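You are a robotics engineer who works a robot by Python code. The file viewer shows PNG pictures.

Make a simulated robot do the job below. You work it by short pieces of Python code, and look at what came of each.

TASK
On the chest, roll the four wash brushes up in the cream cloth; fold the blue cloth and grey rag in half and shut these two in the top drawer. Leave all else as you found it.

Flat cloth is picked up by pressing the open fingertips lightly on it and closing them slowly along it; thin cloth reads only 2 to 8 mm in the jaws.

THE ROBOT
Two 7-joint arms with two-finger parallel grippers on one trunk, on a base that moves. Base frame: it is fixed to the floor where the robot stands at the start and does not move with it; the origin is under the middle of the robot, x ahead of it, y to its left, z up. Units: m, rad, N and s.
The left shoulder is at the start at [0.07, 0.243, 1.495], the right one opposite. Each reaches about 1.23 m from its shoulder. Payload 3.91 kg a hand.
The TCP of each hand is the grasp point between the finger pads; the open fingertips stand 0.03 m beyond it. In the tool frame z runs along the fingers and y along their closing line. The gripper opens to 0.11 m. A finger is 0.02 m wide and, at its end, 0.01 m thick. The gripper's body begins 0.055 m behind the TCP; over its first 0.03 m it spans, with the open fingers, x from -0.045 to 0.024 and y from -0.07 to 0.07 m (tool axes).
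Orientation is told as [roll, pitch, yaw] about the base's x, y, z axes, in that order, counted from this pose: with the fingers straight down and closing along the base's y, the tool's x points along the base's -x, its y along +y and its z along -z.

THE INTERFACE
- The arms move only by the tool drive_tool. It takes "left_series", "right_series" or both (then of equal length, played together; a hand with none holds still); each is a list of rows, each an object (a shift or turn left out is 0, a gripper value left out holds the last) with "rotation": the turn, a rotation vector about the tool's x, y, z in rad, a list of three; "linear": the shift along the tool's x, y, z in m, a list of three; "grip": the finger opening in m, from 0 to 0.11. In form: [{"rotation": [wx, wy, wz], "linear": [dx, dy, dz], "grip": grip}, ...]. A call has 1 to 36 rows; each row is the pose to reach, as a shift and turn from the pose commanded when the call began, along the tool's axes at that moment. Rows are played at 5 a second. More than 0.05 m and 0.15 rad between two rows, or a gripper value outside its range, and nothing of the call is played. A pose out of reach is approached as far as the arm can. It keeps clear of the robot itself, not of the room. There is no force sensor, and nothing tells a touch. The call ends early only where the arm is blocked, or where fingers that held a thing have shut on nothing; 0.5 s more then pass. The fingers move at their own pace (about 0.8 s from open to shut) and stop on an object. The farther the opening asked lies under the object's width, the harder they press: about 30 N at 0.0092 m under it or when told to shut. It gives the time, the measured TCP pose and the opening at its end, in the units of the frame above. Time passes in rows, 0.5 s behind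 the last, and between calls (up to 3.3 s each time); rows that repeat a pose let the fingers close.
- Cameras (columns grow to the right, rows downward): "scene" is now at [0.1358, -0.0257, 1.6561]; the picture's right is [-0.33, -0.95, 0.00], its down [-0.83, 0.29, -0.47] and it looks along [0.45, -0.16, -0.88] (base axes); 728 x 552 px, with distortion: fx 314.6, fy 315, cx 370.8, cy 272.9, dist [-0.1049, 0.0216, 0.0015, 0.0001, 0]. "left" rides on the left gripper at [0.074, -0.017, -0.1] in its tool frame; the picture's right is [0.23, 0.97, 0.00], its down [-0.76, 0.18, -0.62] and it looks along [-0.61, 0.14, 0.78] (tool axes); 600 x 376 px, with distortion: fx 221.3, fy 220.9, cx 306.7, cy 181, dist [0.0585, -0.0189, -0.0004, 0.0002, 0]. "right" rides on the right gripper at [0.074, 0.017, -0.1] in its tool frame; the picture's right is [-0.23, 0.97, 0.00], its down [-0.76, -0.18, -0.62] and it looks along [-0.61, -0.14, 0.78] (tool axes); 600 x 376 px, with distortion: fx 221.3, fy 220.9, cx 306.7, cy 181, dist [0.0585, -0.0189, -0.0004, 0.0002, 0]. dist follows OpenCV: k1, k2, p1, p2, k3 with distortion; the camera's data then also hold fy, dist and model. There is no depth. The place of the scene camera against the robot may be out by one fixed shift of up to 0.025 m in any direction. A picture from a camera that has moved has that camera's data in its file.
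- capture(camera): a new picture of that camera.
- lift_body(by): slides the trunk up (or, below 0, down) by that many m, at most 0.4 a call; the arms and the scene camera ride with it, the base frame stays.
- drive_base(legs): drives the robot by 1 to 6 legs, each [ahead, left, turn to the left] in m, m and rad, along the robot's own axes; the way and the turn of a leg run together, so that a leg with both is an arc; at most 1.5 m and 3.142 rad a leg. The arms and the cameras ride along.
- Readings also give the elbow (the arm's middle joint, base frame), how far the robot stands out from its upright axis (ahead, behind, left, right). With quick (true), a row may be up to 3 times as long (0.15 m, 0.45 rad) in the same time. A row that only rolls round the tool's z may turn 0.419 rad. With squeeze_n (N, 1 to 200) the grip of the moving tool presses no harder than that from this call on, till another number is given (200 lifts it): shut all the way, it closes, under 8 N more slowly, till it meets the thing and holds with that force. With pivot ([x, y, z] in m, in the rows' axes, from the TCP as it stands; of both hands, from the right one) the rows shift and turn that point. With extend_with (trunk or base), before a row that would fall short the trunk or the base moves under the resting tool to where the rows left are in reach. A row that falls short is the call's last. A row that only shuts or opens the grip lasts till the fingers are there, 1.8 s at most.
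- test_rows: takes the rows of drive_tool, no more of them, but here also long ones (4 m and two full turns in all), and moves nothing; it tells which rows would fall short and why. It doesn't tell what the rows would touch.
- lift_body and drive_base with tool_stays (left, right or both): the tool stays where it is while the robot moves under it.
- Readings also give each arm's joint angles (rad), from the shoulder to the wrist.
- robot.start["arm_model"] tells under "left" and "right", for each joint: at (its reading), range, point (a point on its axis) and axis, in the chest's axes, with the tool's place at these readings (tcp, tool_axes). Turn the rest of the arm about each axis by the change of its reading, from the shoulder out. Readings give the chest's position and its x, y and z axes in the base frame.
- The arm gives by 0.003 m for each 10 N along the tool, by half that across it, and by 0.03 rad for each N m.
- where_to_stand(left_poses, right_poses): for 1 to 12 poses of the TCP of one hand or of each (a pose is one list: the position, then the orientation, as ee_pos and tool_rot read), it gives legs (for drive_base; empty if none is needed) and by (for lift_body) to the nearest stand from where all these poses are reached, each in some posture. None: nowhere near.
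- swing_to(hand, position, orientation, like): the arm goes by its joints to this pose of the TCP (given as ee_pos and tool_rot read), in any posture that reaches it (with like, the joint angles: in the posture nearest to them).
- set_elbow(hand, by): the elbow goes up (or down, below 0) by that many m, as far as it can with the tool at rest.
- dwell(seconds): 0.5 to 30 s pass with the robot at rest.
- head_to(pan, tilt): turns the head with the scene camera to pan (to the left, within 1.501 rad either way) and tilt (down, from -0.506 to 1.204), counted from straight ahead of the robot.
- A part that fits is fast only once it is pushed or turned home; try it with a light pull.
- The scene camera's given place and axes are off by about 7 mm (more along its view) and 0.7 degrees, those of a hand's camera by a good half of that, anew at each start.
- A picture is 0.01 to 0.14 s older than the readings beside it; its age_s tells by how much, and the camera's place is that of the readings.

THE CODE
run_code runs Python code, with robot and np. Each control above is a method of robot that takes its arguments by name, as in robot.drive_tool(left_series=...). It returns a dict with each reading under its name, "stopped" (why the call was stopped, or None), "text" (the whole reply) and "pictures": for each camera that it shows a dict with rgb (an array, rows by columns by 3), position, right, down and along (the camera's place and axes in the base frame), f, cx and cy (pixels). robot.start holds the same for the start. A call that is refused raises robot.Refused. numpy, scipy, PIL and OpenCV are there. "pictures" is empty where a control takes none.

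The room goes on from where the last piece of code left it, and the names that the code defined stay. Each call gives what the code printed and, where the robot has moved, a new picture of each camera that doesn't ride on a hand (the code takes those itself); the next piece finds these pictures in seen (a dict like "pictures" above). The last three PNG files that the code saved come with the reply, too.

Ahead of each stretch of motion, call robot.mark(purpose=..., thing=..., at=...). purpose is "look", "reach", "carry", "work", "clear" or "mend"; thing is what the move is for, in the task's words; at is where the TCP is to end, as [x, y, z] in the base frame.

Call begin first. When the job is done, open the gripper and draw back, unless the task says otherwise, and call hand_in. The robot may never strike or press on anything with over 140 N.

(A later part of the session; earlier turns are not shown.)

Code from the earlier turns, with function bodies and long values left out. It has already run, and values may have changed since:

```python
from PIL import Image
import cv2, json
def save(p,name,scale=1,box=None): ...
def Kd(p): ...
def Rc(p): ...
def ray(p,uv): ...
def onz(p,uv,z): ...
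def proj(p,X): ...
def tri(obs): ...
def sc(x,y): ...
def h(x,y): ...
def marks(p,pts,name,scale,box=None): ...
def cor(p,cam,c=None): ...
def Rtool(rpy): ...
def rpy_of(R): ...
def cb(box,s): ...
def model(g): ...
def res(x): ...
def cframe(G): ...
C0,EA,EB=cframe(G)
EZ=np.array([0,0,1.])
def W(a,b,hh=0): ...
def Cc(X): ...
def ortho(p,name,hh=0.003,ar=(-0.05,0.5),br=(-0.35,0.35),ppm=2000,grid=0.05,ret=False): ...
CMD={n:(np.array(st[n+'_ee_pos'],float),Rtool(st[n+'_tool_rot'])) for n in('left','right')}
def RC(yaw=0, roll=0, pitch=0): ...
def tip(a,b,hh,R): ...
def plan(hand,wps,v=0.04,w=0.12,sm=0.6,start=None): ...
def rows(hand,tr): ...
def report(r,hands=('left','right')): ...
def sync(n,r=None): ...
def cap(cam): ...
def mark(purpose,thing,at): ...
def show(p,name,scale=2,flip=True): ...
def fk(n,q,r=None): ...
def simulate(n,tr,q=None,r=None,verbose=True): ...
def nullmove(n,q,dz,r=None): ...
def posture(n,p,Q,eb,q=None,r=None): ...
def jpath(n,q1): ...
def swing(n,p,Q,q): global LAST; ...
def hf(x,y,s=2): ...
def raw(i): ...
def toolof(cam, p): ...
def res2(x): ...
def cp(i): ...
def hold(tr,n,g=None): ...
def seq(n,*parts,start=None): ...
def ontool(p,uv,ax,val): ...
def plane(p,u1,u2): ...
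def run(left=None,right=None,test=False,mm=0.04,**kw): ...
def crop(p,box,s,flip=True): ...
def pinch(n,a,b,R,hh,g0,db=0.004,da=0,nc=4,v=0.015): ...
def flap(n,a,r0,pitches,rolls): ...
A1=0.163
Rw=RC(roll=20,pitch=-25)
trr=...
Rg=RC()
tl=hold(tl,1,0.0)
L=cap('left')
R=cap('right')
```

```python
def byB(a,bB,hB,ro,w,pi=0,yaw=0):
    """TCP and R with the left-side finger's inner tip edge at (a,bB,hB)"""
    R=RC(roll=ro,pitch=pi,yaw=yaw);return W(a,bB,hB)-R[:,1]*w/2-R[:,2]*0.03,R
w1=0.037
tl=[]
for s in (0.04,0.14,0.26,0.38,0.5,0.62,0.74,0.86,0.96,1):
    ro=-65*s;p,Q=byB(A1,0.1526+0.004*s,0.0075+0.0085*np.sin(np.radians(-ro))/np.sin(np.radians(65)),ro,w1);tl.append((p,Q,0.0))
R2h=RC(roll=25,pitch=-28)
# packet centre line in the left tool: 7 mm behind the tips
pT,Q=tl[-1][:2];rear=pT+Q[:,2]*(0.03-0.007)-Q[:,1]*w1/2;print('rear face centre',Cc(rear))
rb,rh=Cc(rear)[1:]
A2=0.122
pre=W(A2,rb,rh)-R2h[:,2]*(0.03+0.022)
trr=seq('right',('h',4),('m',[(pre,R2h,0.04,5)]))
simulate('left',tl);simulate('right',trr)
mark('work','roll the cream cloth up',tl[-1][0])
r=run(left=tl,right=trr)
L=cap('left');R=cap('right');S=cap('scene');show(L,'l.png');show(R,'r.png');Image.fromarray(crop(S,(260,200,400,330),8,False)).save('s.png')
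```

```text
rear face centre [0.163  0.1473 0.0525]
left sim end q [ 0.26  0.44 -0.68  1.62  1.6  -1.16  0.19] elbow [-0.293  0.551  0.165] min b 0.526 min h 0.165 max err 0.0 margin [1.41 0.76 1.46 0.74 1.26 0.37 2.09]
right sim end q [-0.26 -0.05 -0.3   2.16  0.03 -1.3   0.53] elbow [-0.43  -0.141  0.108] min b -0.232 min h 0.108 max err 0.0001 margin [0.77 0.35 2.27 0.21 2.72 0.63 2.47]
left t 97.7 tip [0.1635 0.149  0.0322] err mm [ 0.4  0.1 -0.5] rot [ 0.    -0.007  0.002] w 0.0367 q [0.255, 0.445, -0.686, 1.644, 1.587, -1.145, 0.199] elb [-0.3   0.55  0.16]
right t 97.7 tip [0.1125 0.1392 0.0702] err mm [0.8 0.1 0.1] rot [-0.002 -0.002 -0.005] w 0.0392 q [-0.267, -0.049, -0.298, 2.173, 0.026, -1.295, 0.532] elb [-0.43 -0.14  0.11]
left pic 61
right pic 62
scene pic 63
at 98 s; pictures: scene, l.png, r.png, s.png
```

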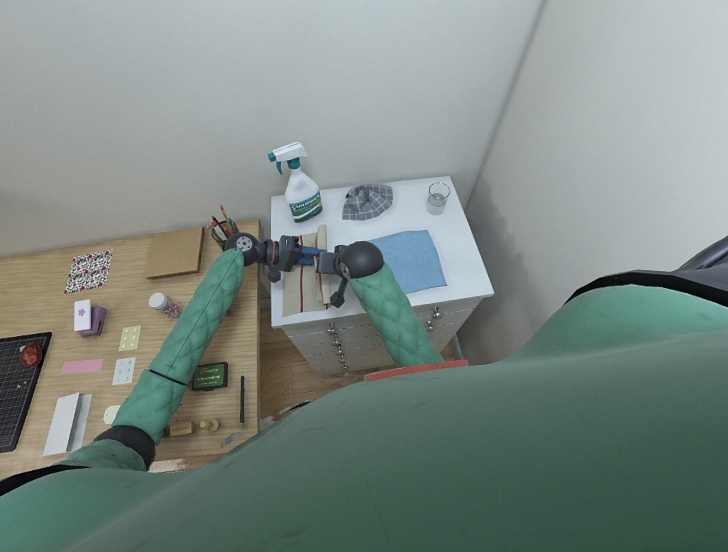

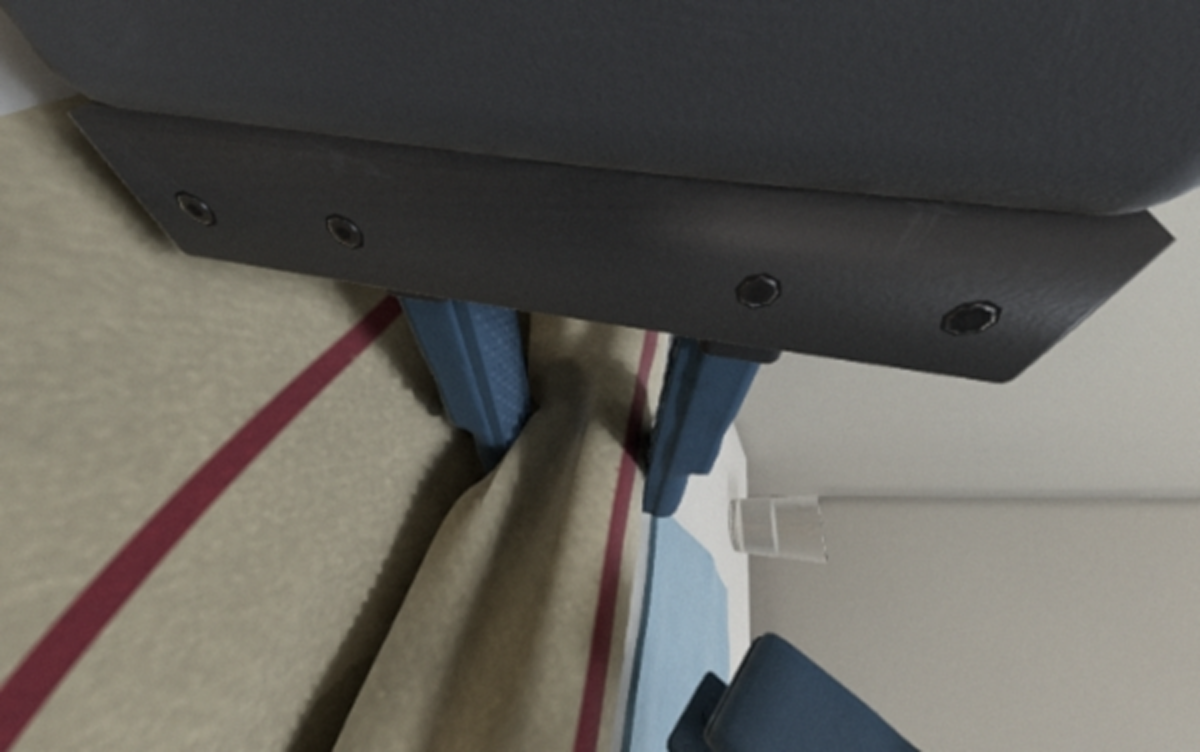

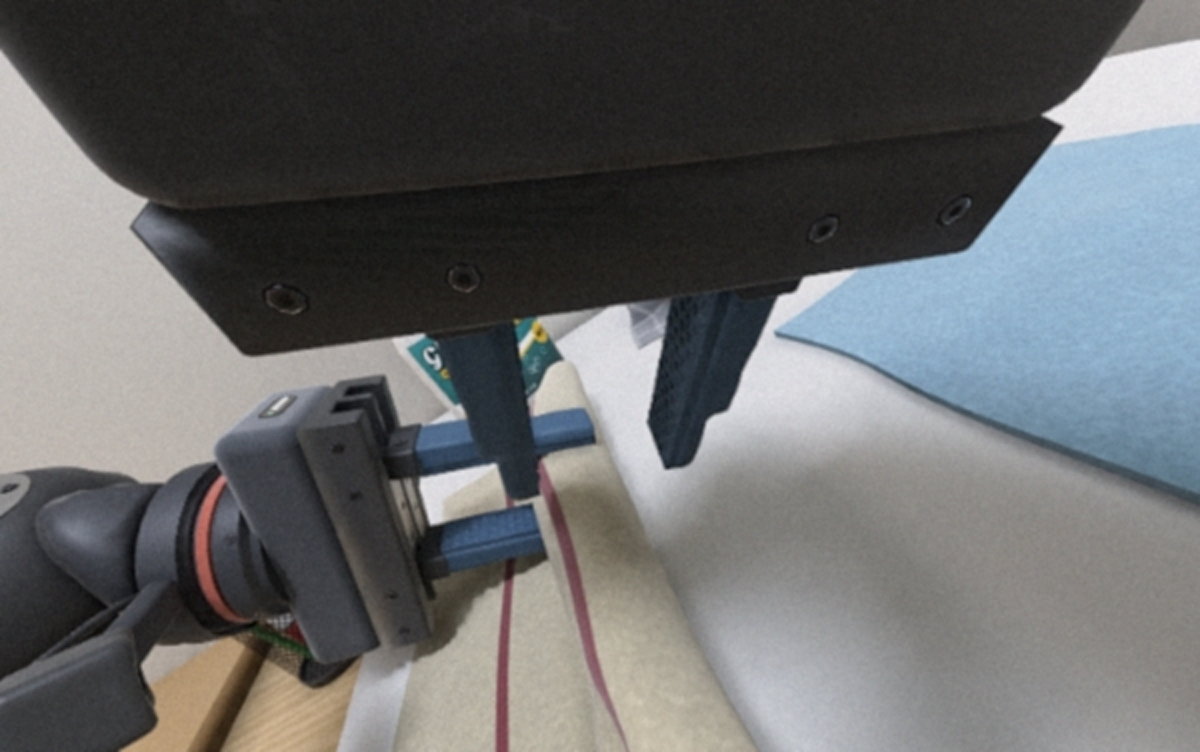

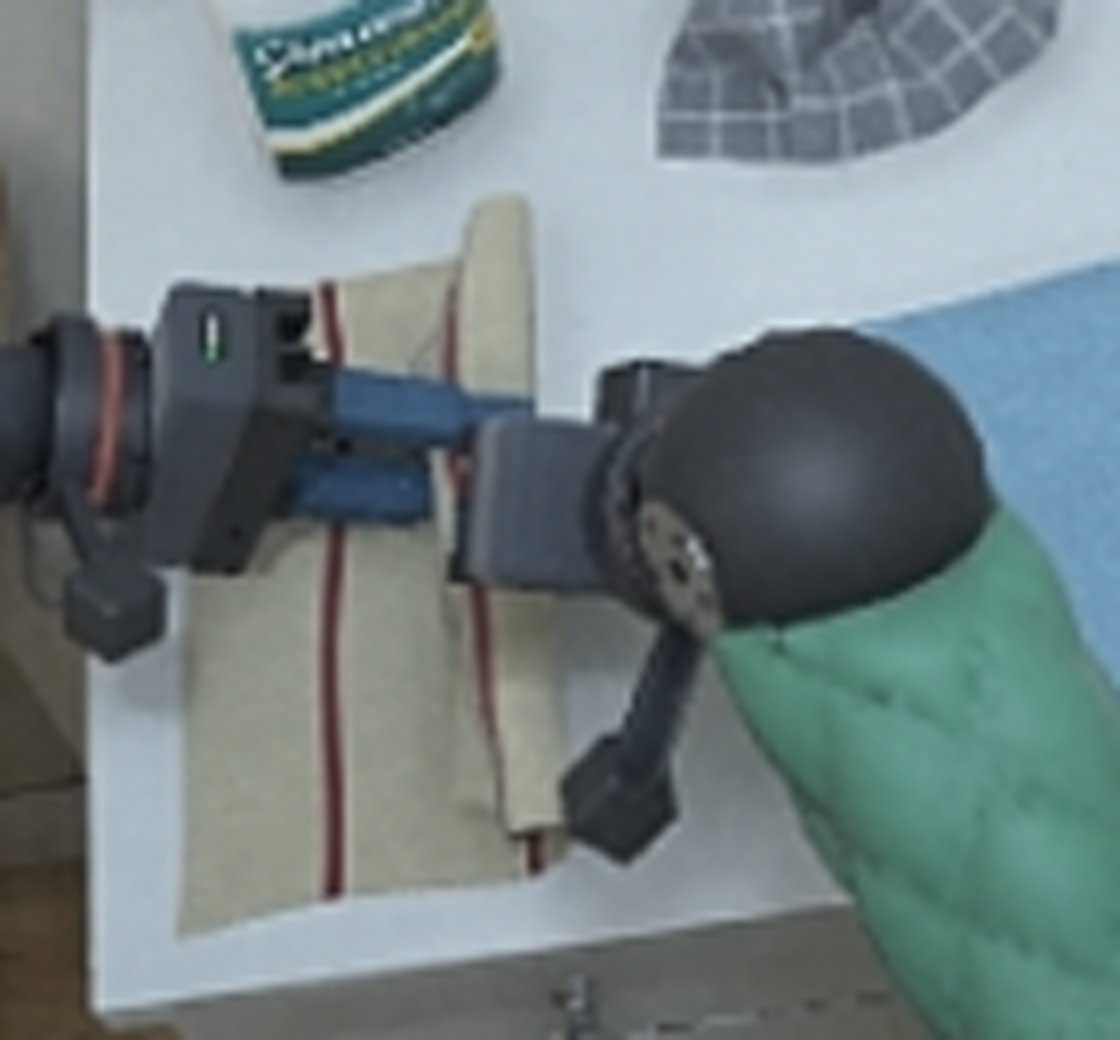

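```python
Ql=CMD['left'][1];tipL=CMD['left'][0]+0.03*Ql[:,2]
def onpack(a,back,depth):
    X=tipL-Ql[:,2]*back-Ql[:,1]*(w1/2-depth);c=Cc(X);return tip(a,c[1],c[2],R2h)
trr=seq('right',('m',[(onpack(0.113,0.011,-0.008),R2h,0.055,2),(onpack(0.127,0.011,0.029),R2h,0.055,3)]))
print(Cc(trr[-1][0]+0.03*R2h[:,2]))
r=run(right=trr)
L=cap('left');R=cap('right');show(L,'l.png');show(R,'r.png')
```

```text
[0.127  0.1632 0.0279]
right t 99.5 tip [0.1273 0.163  0.0275] err mm [ 0.2 -0.1 -0.4] rot [-0.003 -0.002 -0.003] w 0.0545 q [-0.246, -0.066, -0.311, 2.061, 0.009, -1.211, 0.538] elb [-0.43 -0.13  0.11]
left pic 64
right pic 65
at 100 s; pictures: scene, l.png, r.png
```

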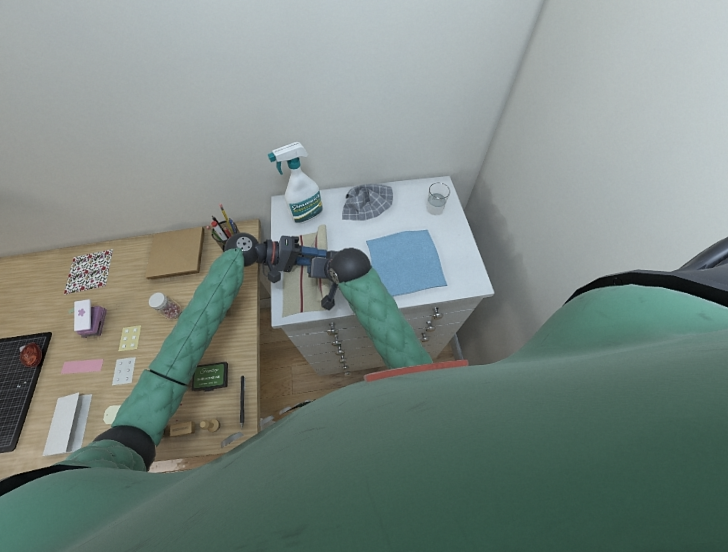

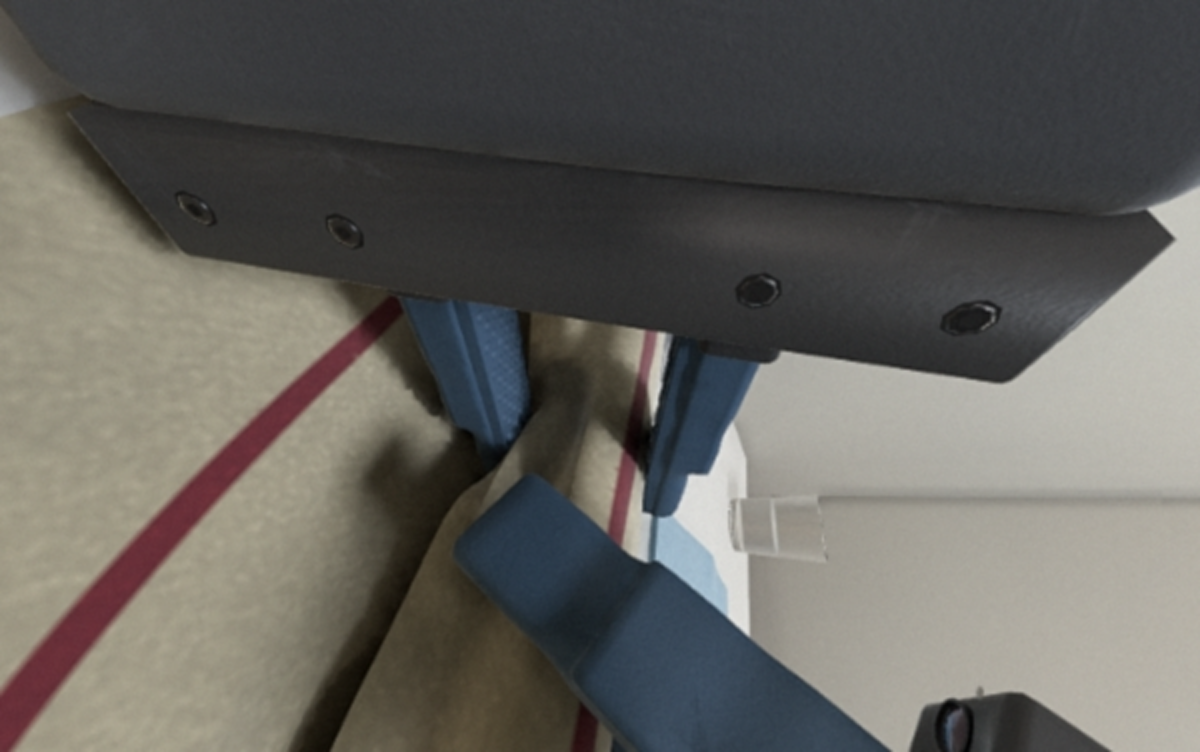

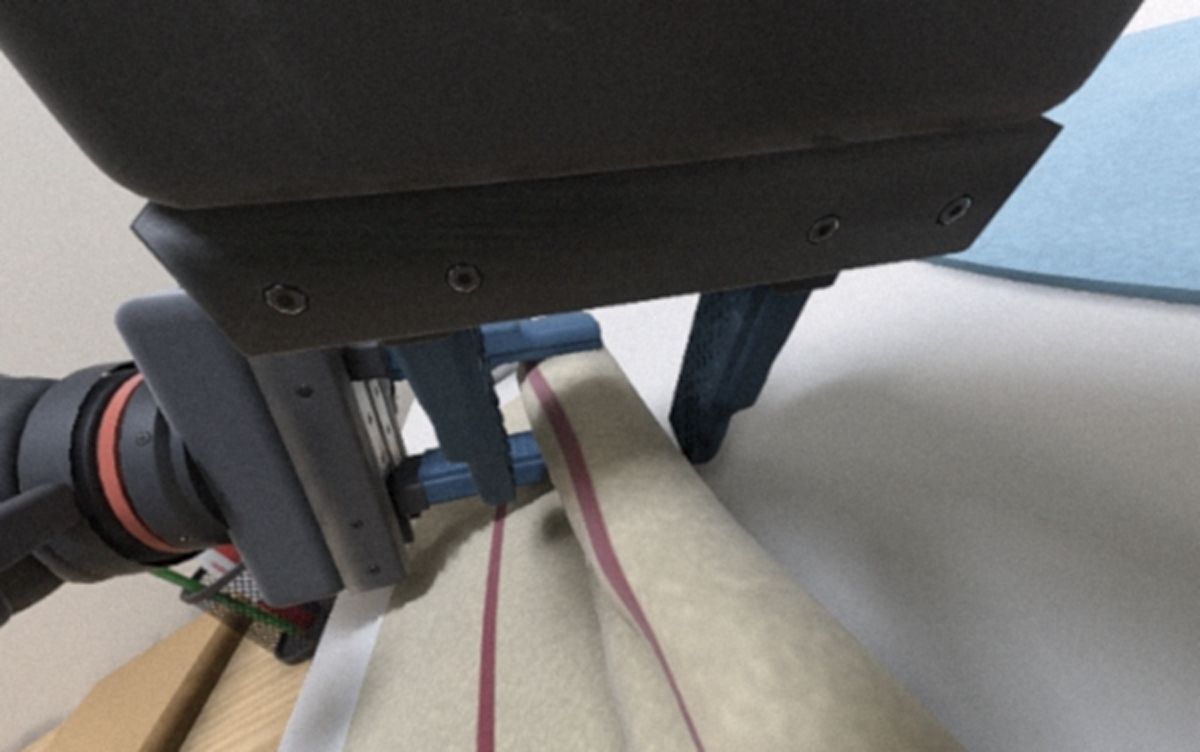

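```python
trr=[(onpack(0.127,b_,0.029),R2h,g) for b_,g in((0.009,0.044),(0.0075,0.033),(0.006,0.015))]
r=run(right=hold(trr,1,0.0),squeeze_n=15)
report(r,['left'])
L=cap('left');R=cap('right');show(L,'l.png');show(R,'r.png')
```

```text
right t 101.9 tip [0.1265 0.159  0.0259] err mm [-0.5  0.4  0.1] rot [-0.003 -0.005  0.006] w 0.0189 q [-0.25, -0.056, -0.307, 2.063, 0.023, -1.206, 0.527] elb [-0.43 -0.14  0.11]
left t 101.9 tip [0.1636 0.1488 0.0315] err mm [ 0.4 -0.2 -1.1] rot [ 0.004 -0.011  0.004] w 0.0365 q [0.255, 0.445, -0.688, 1.646, 1.583, -1.143, 0.199] elb [-0.3   0.55  0.16]
left pic 66
right pic 67
at 102 s; pictures: scene, l.png, r.png
```

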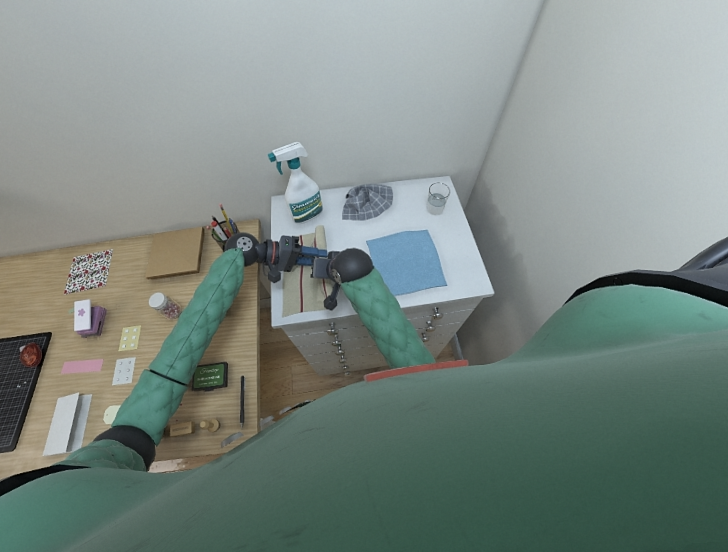

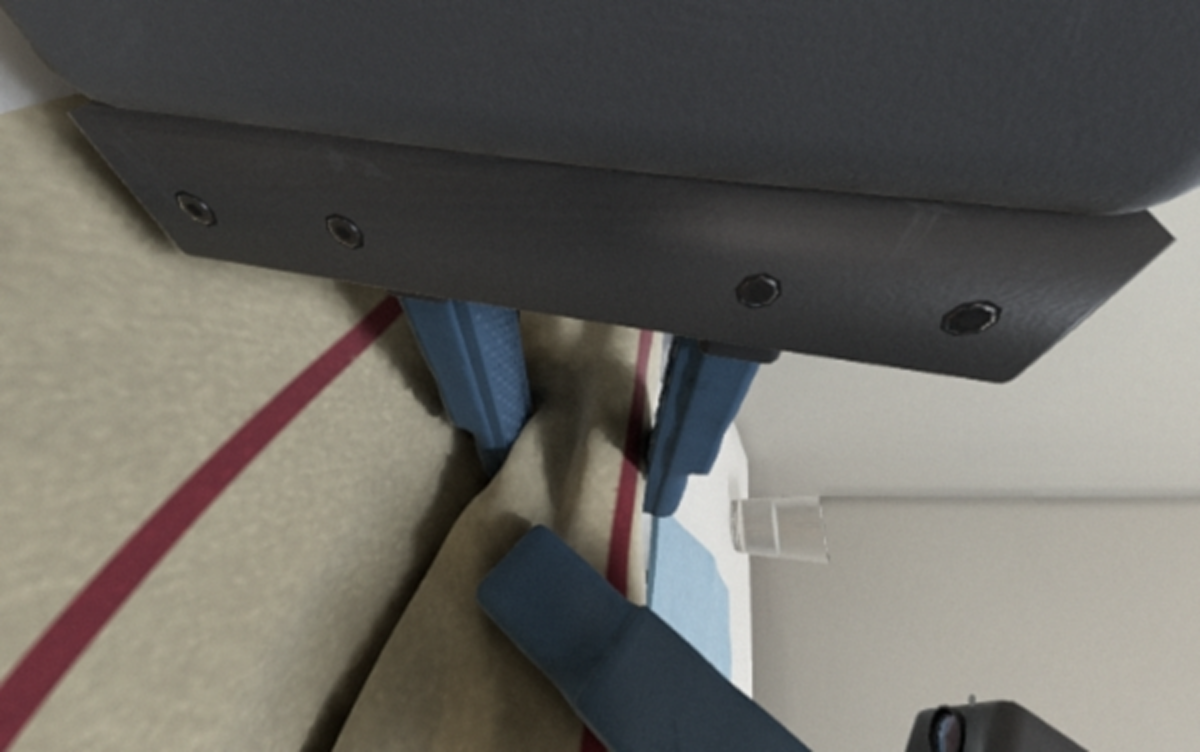

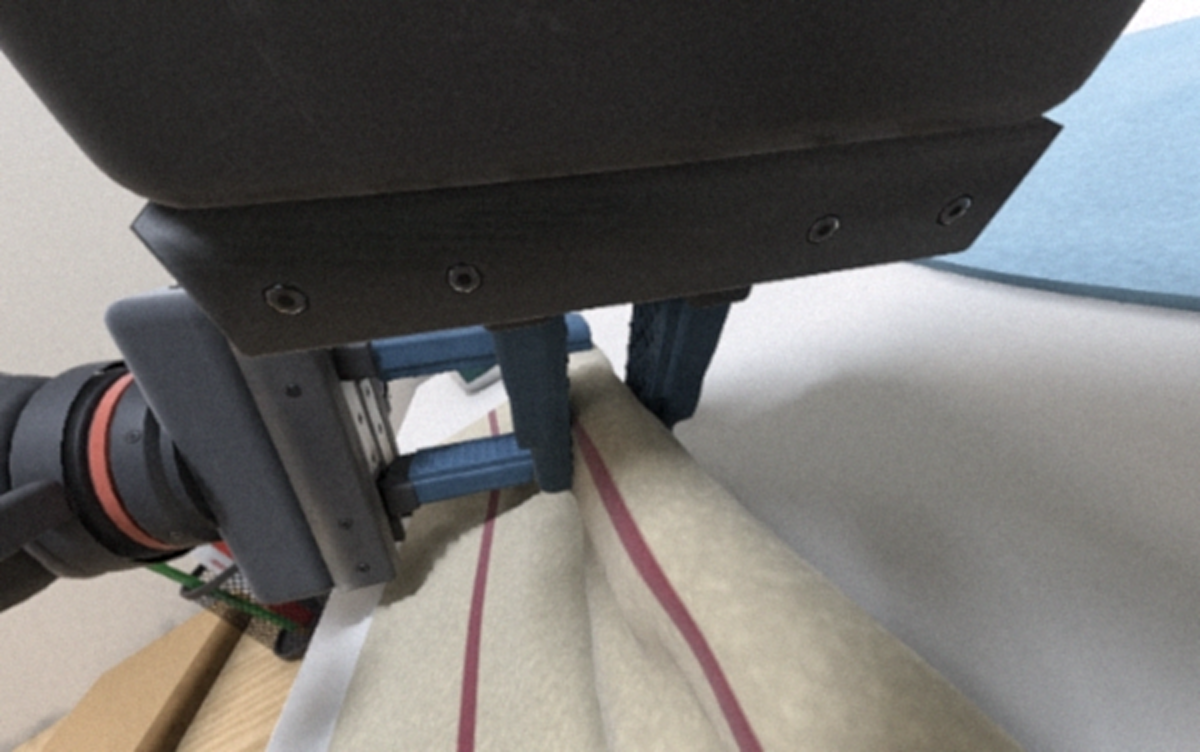

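```python
pL,Ql=CMD['left'];Rpk=RC(roll=-45)
tl=[(pL-Ql[:,1]*0.002,Ql,0.048),(pL-Ql[:,1]*0.004,Ql,0.048),(pL-Ql[:,1]*0.0045-Ql[:,2]*0.002,Ql,0.048)]
tl+=seq('left',('m',[(pL-Ql[:,1]*0.005-Ql[:,2]*0.04,Ql,0.048,2),(tip(0.22,0.26,0.075,Rpk),Rpk,0.06)]),start=tl[-1])
simulate('left',tl)
mark('clear','cream cloth',tl[-1][0])
r=run(left=tl)
def bycorner(a,bC,hC,ro,w,pi,over):
    """the held packet's lower front corner (over m beyond the tips) at bC,hC"""
    R=RC(roll=ro,pitch=pi);zz=RC(roll=ro)[:,2]
    c=Cc(W(a,bC,hC)-R[:,1]*w/2-zz*over);return tip(a,c[1],c[2],R),R
w2=0.019
c0=Cc(CMD['right'][0]+0.03*R2h[:,2]+R2h[:,1]*w2/2+RC(roll=25)[:,2]*0.008);print('corner',c0)
trr=[]
for s in (0.04,0.13,0.24,0.35,0.46,0.57,0.68,0.79,0.89,0.97,1):
    ro=25-73*s;p,Q=bycorner(0.127,c0[1]+(0.156-c0[1])*s,c0[2]-0.002*s-0.008*max(0,(s-0.6)/0.4)**2,ro,w2,-28,0.008);trr.append((p,Q,0.0))
o=simulate('right',trr);print(o[-1][3],Cc(trr[-1][0]+0.03*trr[-1][1][:,2]))
L=cap('left');R=cap('right');show(L,'l.png');show(R,'r.png')
```

```text
left sim end q [ 0.45  0.57 -0.74  1.66  1.42 -1.29  0.4 ] elbow [-0.235  0.625  0.227] min b 0.552 min h 0.164 max err 0.0001 margin [1.42 0.84 1.83 0.85 1.25 0.72 2.61]
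left t 104.1 tip [0.22   0.2604 0.0743] err mm [ 0.   0.4 -0.7] rot [-0.002 -0.005 -0.001] w 0.0603 q [0.435, 0.571, -0.73, 1.684, 1.41, -1.285, 0.401] elb [-0.24  0.63  0.23]
corner [0.127  0.1706 0.0226]
right sim end q [ 0.02 -0.09 -0.69  1.68 -1.02 -1.87  0.4 ] elbow [-0.298 -0.08   0.103] min b -0.128 min h 0.102 max err 0.0001 margin [0.92 0.31 1.88 0.46 1.84 0.14 2.47]
[0.0237 0.3    0.155 ] [0.127  0.1556 0.025 ]
left pic 68
right pic 69
at 106 s; pictures: scene, l.png, r.png
```

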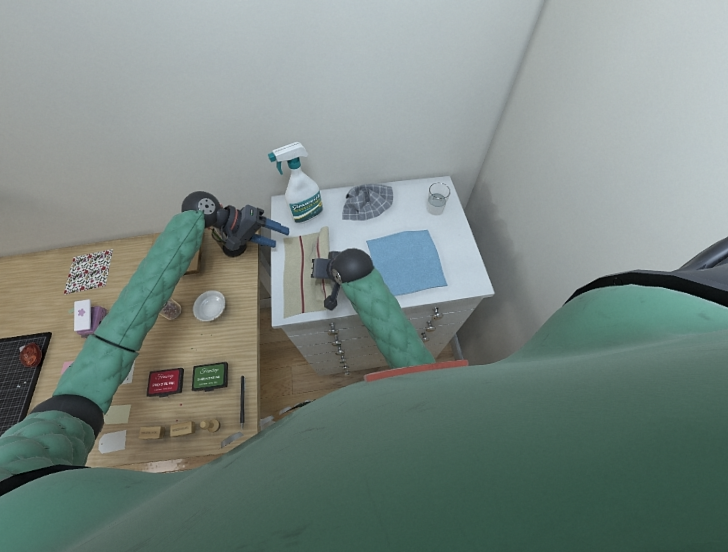

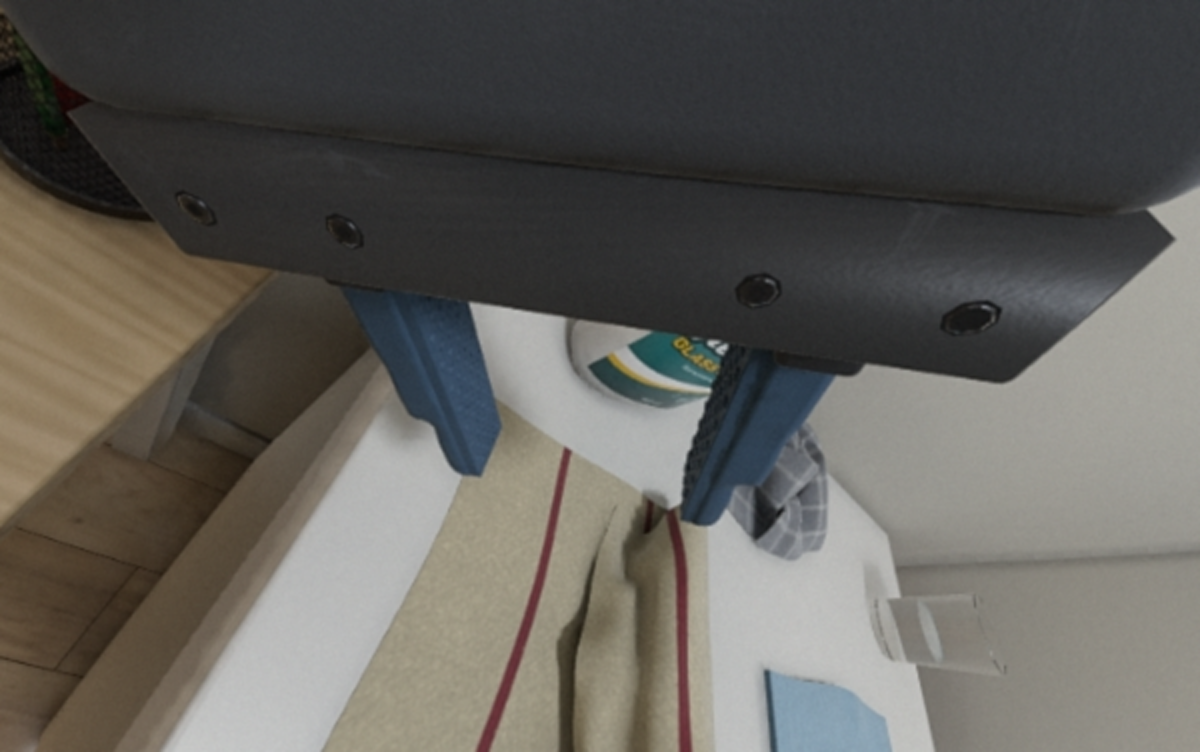

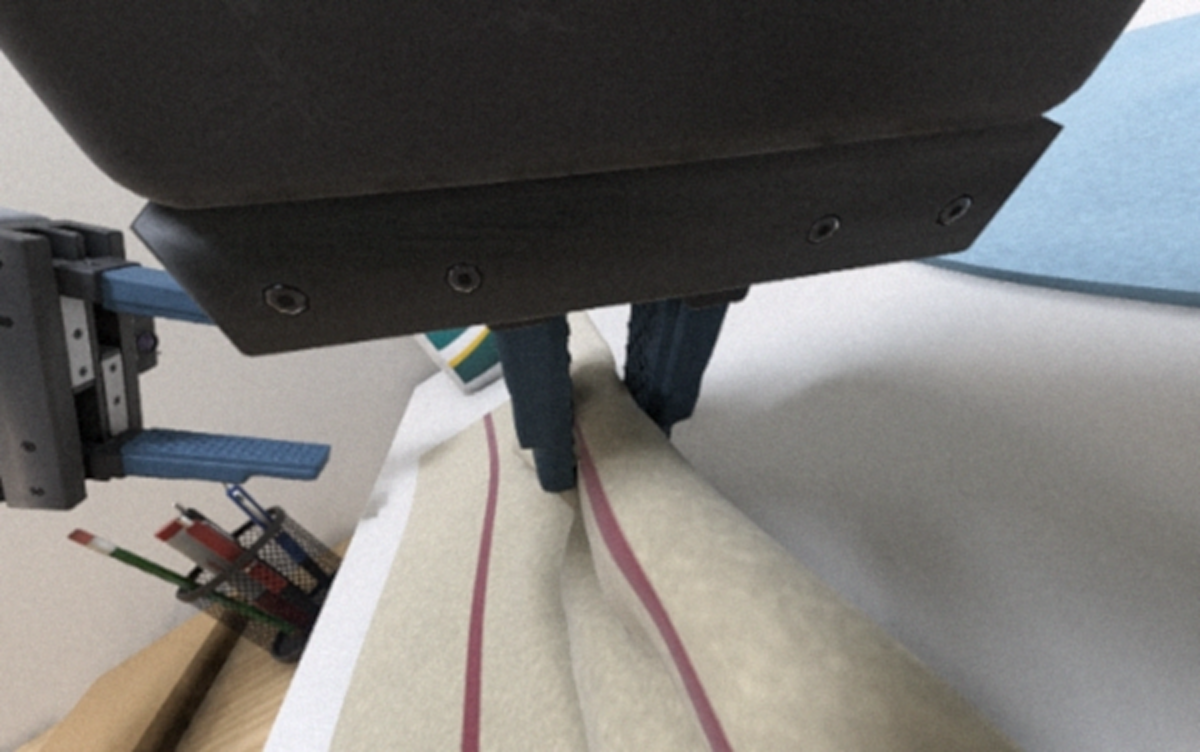

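```python
mark('work','roll the cream cloth up',trr[-1][0])
r=run(right=trr)
L=cap('left');R=cap('right');S=cap('scene');show(L,'l.png');show(R,'r.png');Image.fromarray(crop(S,(260,200,400,330),8,False)).save('s.png')
```

```text
right t 108.7 tip [0.1281 0.1555 0.0246] err mm [ 1.1 -0.2 -0.4] rot [-0.002 -0.002 -0.002] w 0.0178 q [-0.002, -0.098, -0.679, 1.695, -1.045, -1.859, 0.389] elb [-0.31 -0.08  0.1 ]
left pic 70
right pic 71
scene pic 72
at 111 s; pictures: scene, l.png, r.png, s.png
```

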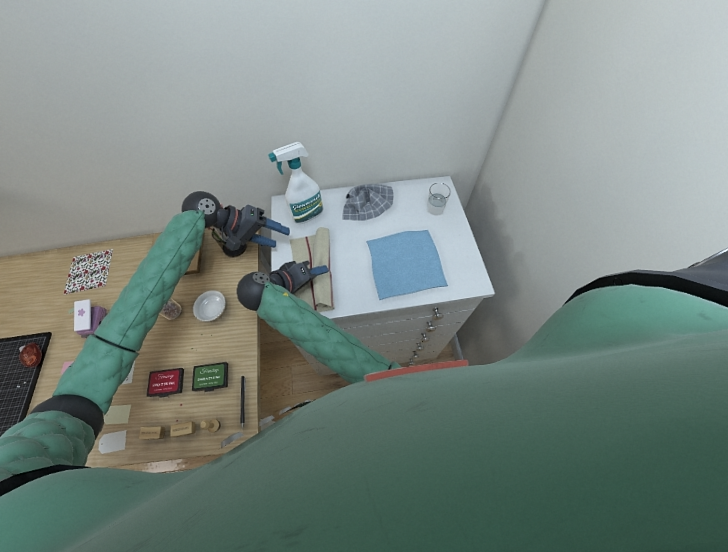

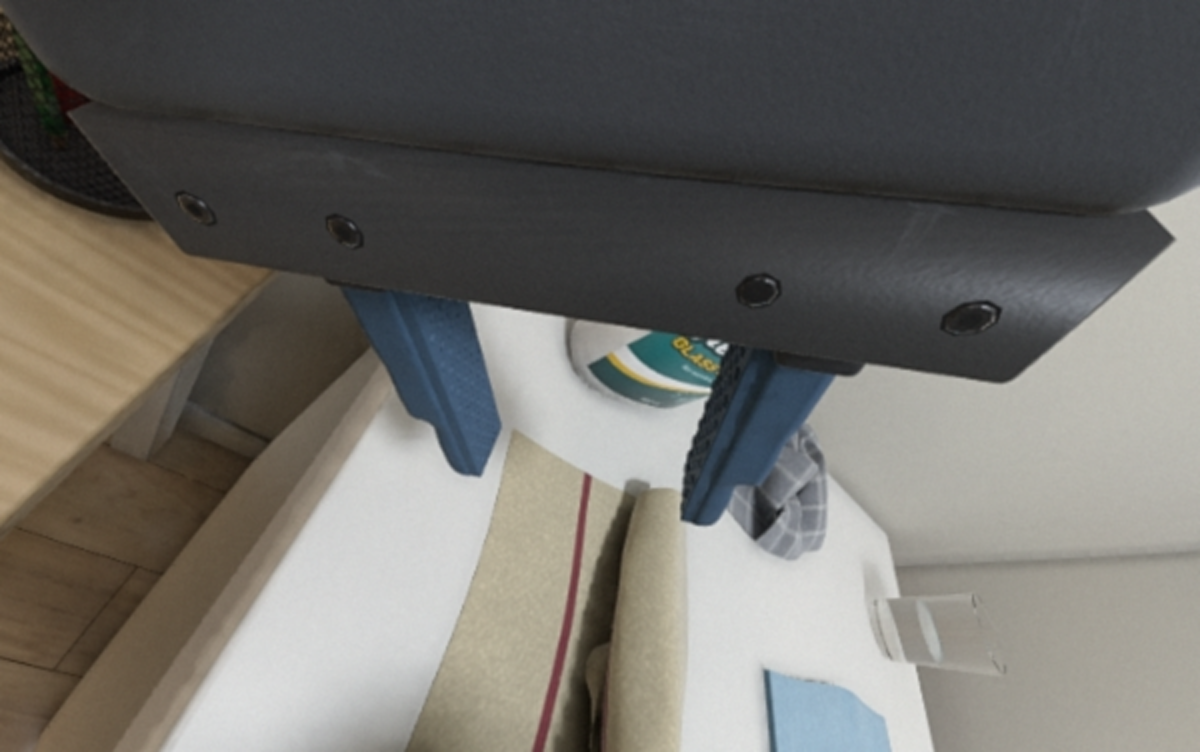

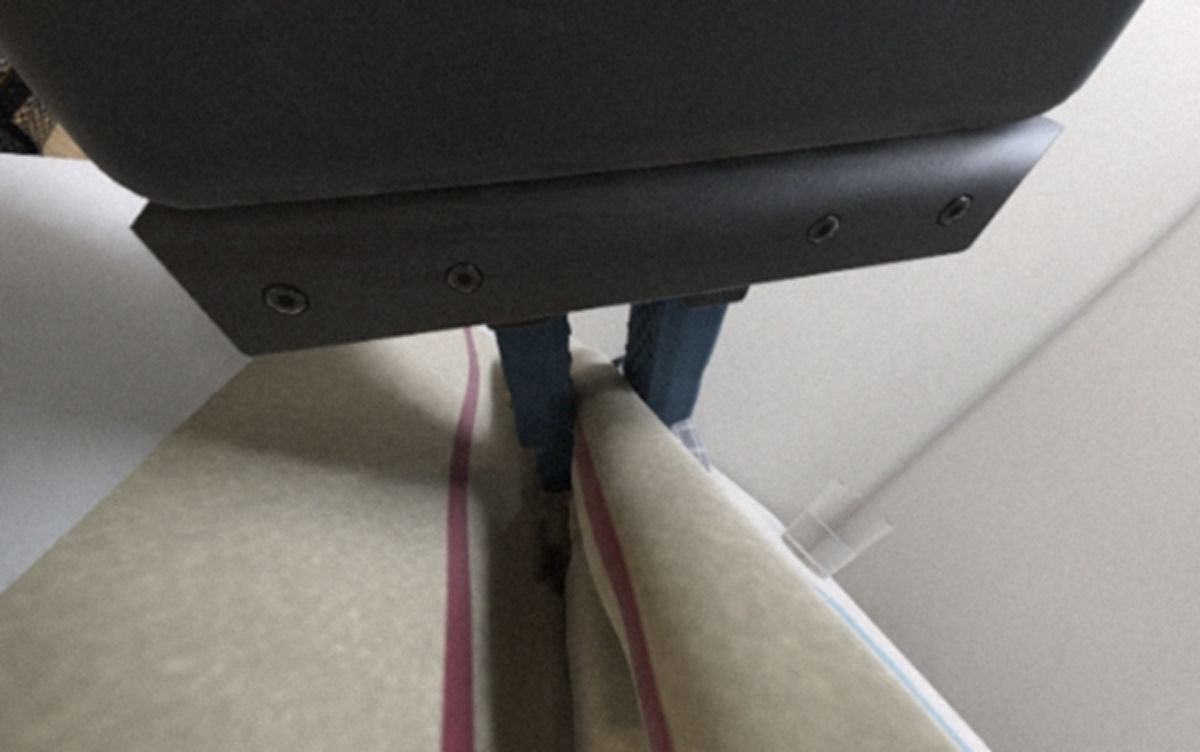

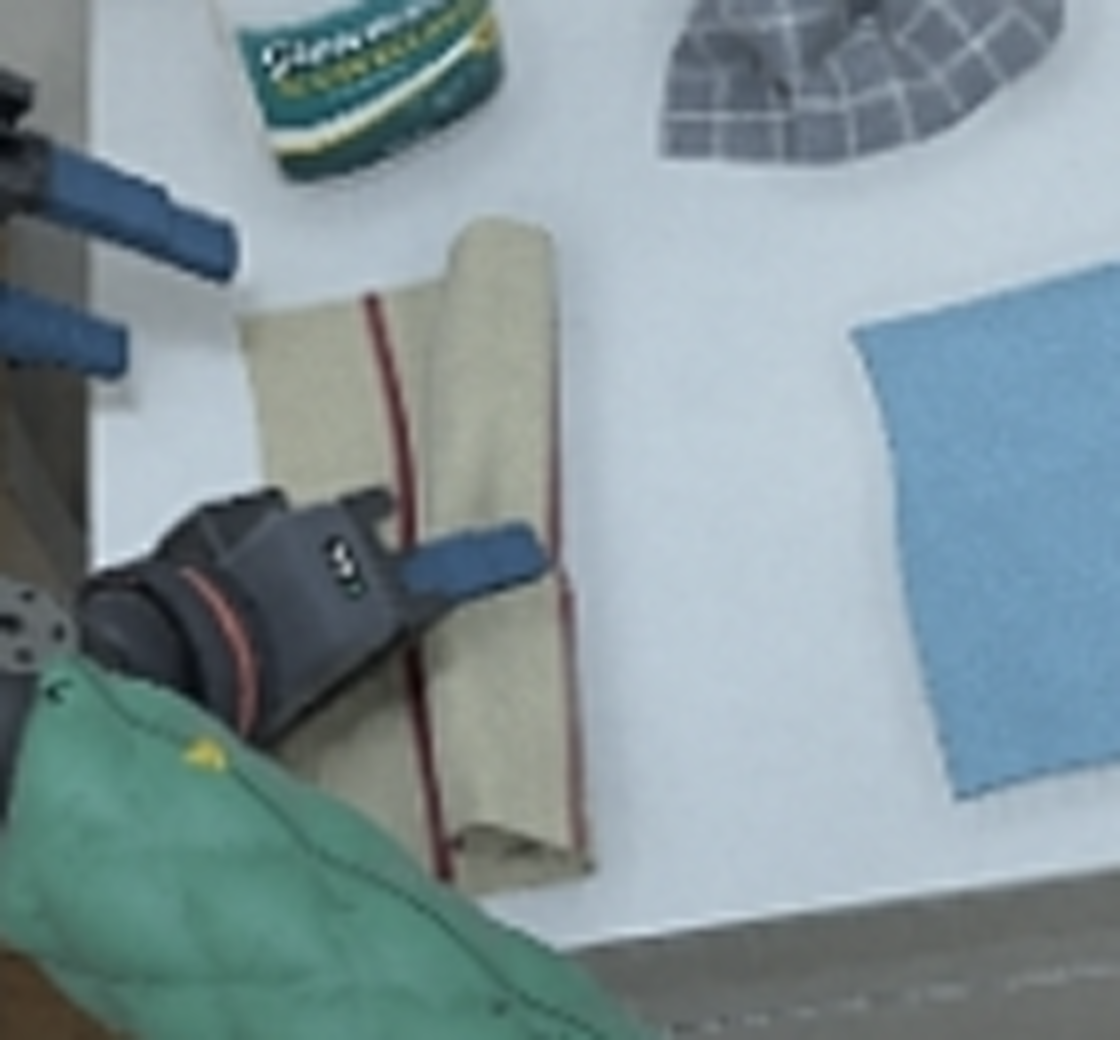

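```python
pR,Qr=CMD['right'];dn=-0.0012*EZ
trr=[(pR+dn-Qr[:,1]*0.002,Qr,0.036),(pR+dn-Qr[:,1]*0.006,Qr,0.036),(pR+dn-Qr[:,1]*0.009,Qr,0.036)]
Rv=RC(roll=-15,pitch=-25)
p1=trr[-1][0]+0.04*(EB*np.cos(0.45)+EZ*np.sin(0.45))
trr+=seq('right',('m',[(p1,Qr,0.036,2.5),(tip(0.10,0.19,0.075,RC(roll=-35,pitch=-28)),RC(roll=-35,pitch=-28),0.036,2),(tip(0.03,0.13,0.075,RC(roll=5,pitch=-25)),RC(roll=5,pitch=-25),0.05)]),start=trr[-1])
simulate('right',trr)
mark('clear','cream cloth',trr[-1][0])
r=run(right=trr,mm=0.03)
L=cap('left');R=cap('right');S=cap('scene');show(L,'l.png');show(R,'r.png');Image.fromarray(crop(S,(260,200,400,330),8,False)).save('s.png')
```

```text
right sim end q [-0.34 -0.09 -0.45  2.24 -0.37 -1.53  0.49] elbow [-0.479 -0.121  0.122] min b -0.121 min h 0.103 max err 0.0002 margin [0.81 0.25 1.88 0.27 1.81 0.13 2.51]
right t 115.0 tip [0.0311 0.1301 0.0746] err mm [ 1.  -0.  -0.5] rot [-0.003 -0.003 -0.001] w 0.0506 q [-0.311, -0.014, -0.499, 2.248, -0.347, -1.553, 0.574] elb [-0.46 -0.16  0.11]
left pic 73
right pic 74
scene pic 75
at 115 s; pictures: scene, l.png, r.png, s.png
```

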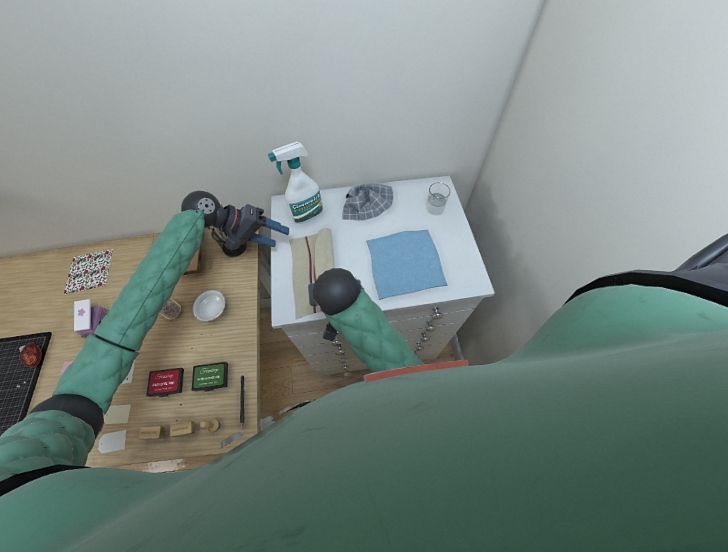

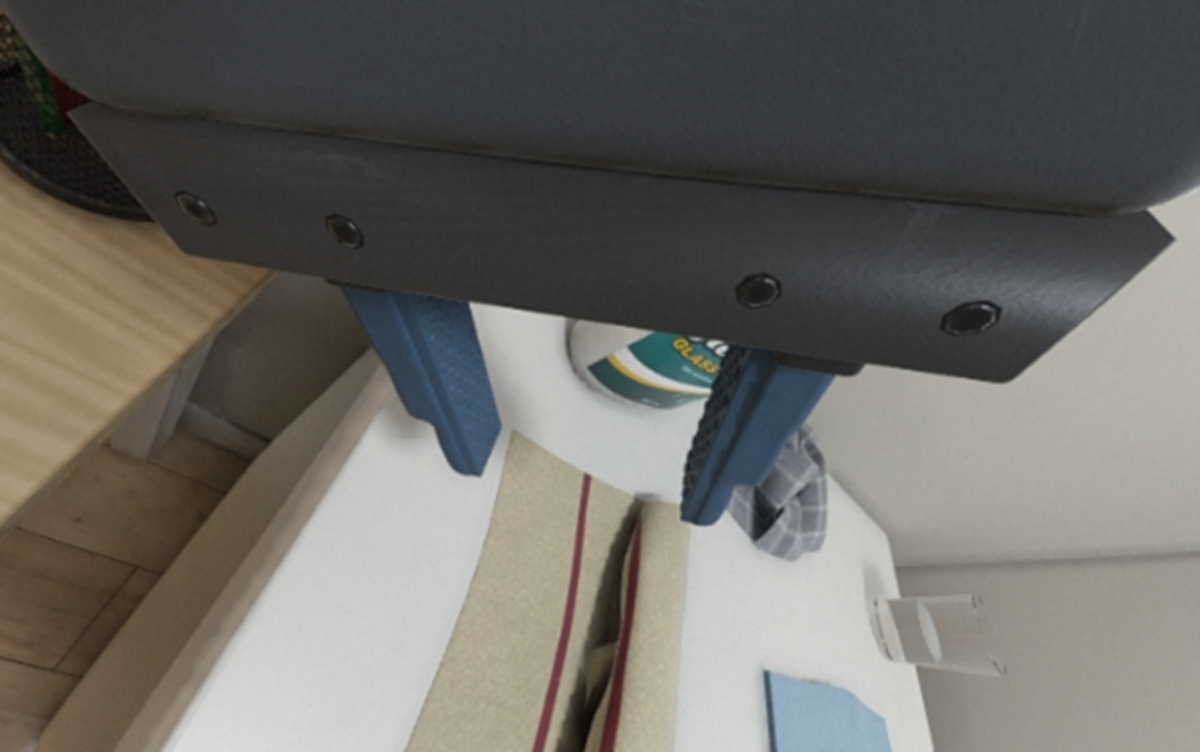

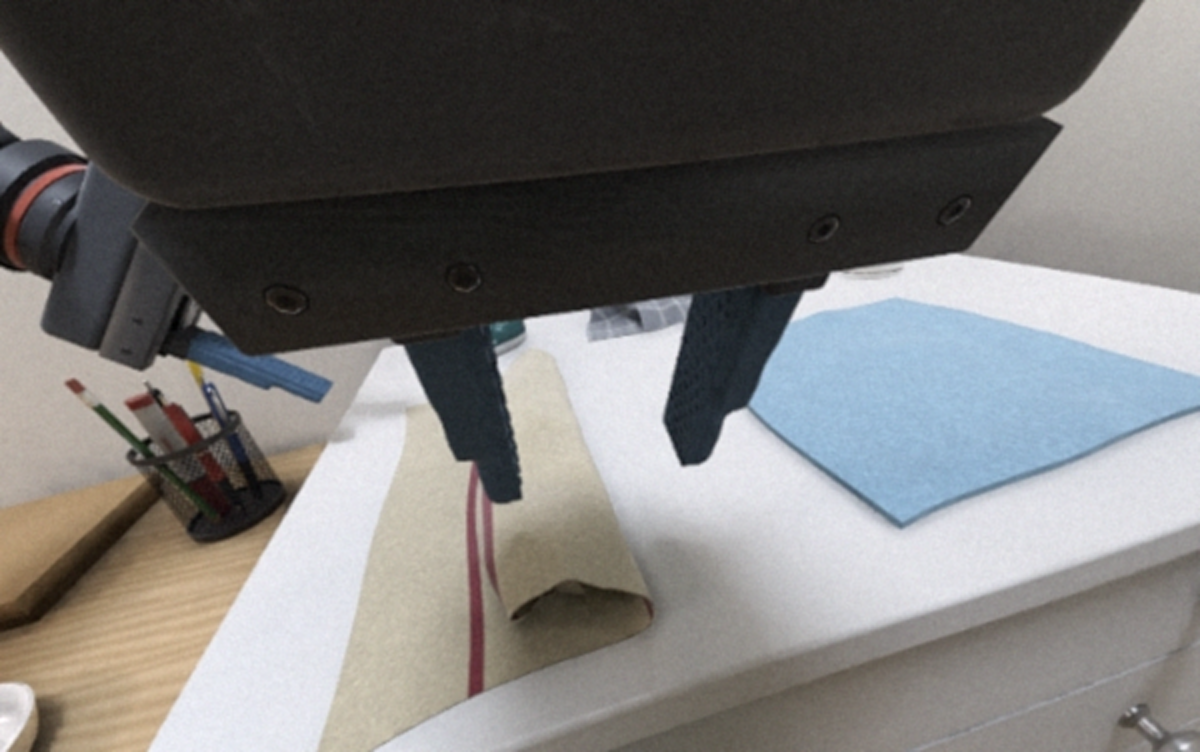

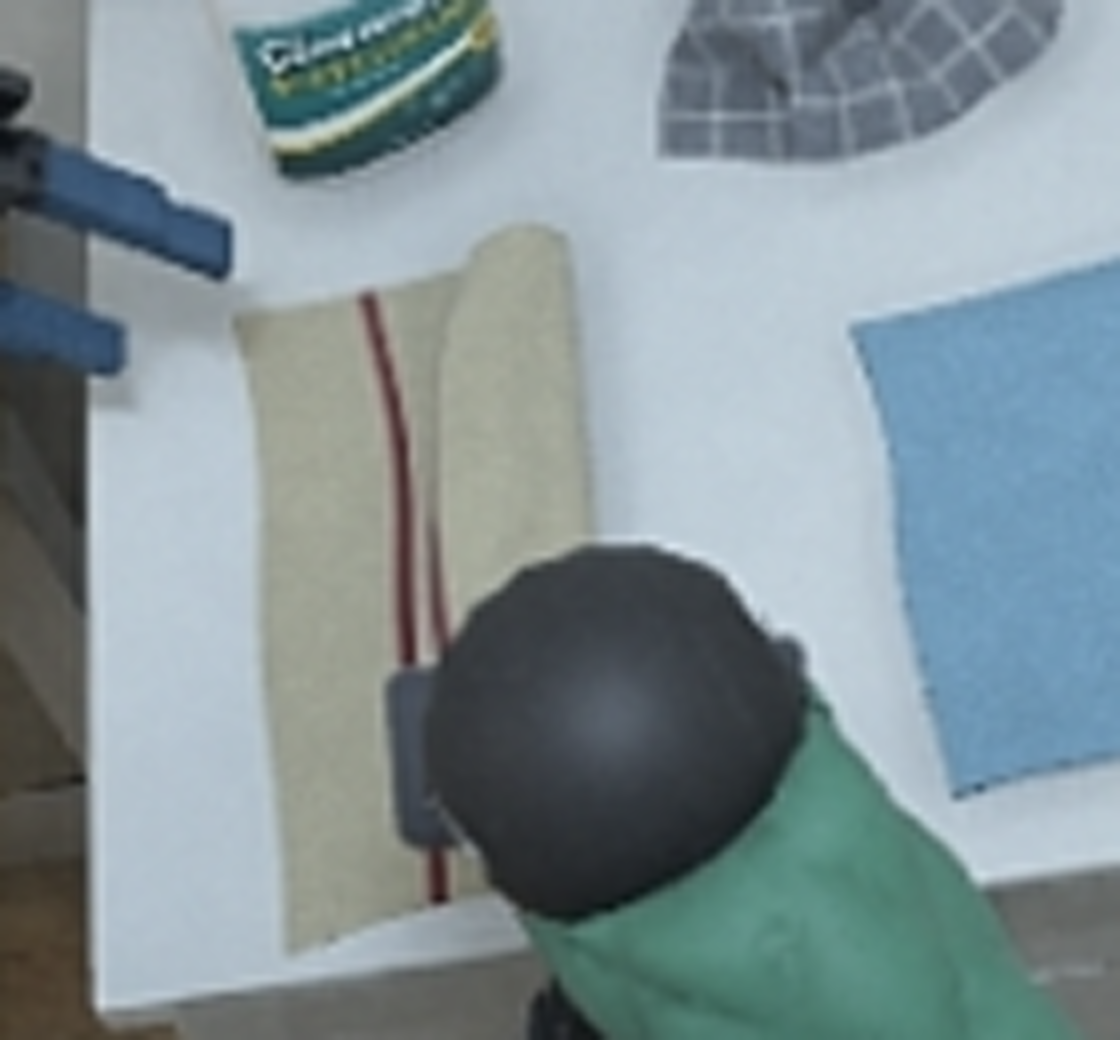

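```python
ortho(cp(75),'o.png',0.008,(-0.02,0.3),(0.06,0.32),3500,0.02)
ortho(cp(74),'o2.png',0.006,(-0.02,0.2),(0.06,0.3),4000,0.02)
Image.fromarray(np.hstack([crop(raw(74),(220,260,340,370),8),cv2.resize(crop(raw(73),(250,220,380,376),6),(733,880))])).save('r.png')
```

```text
at 115 s; pictures: o.png, o2.png, r.png
```

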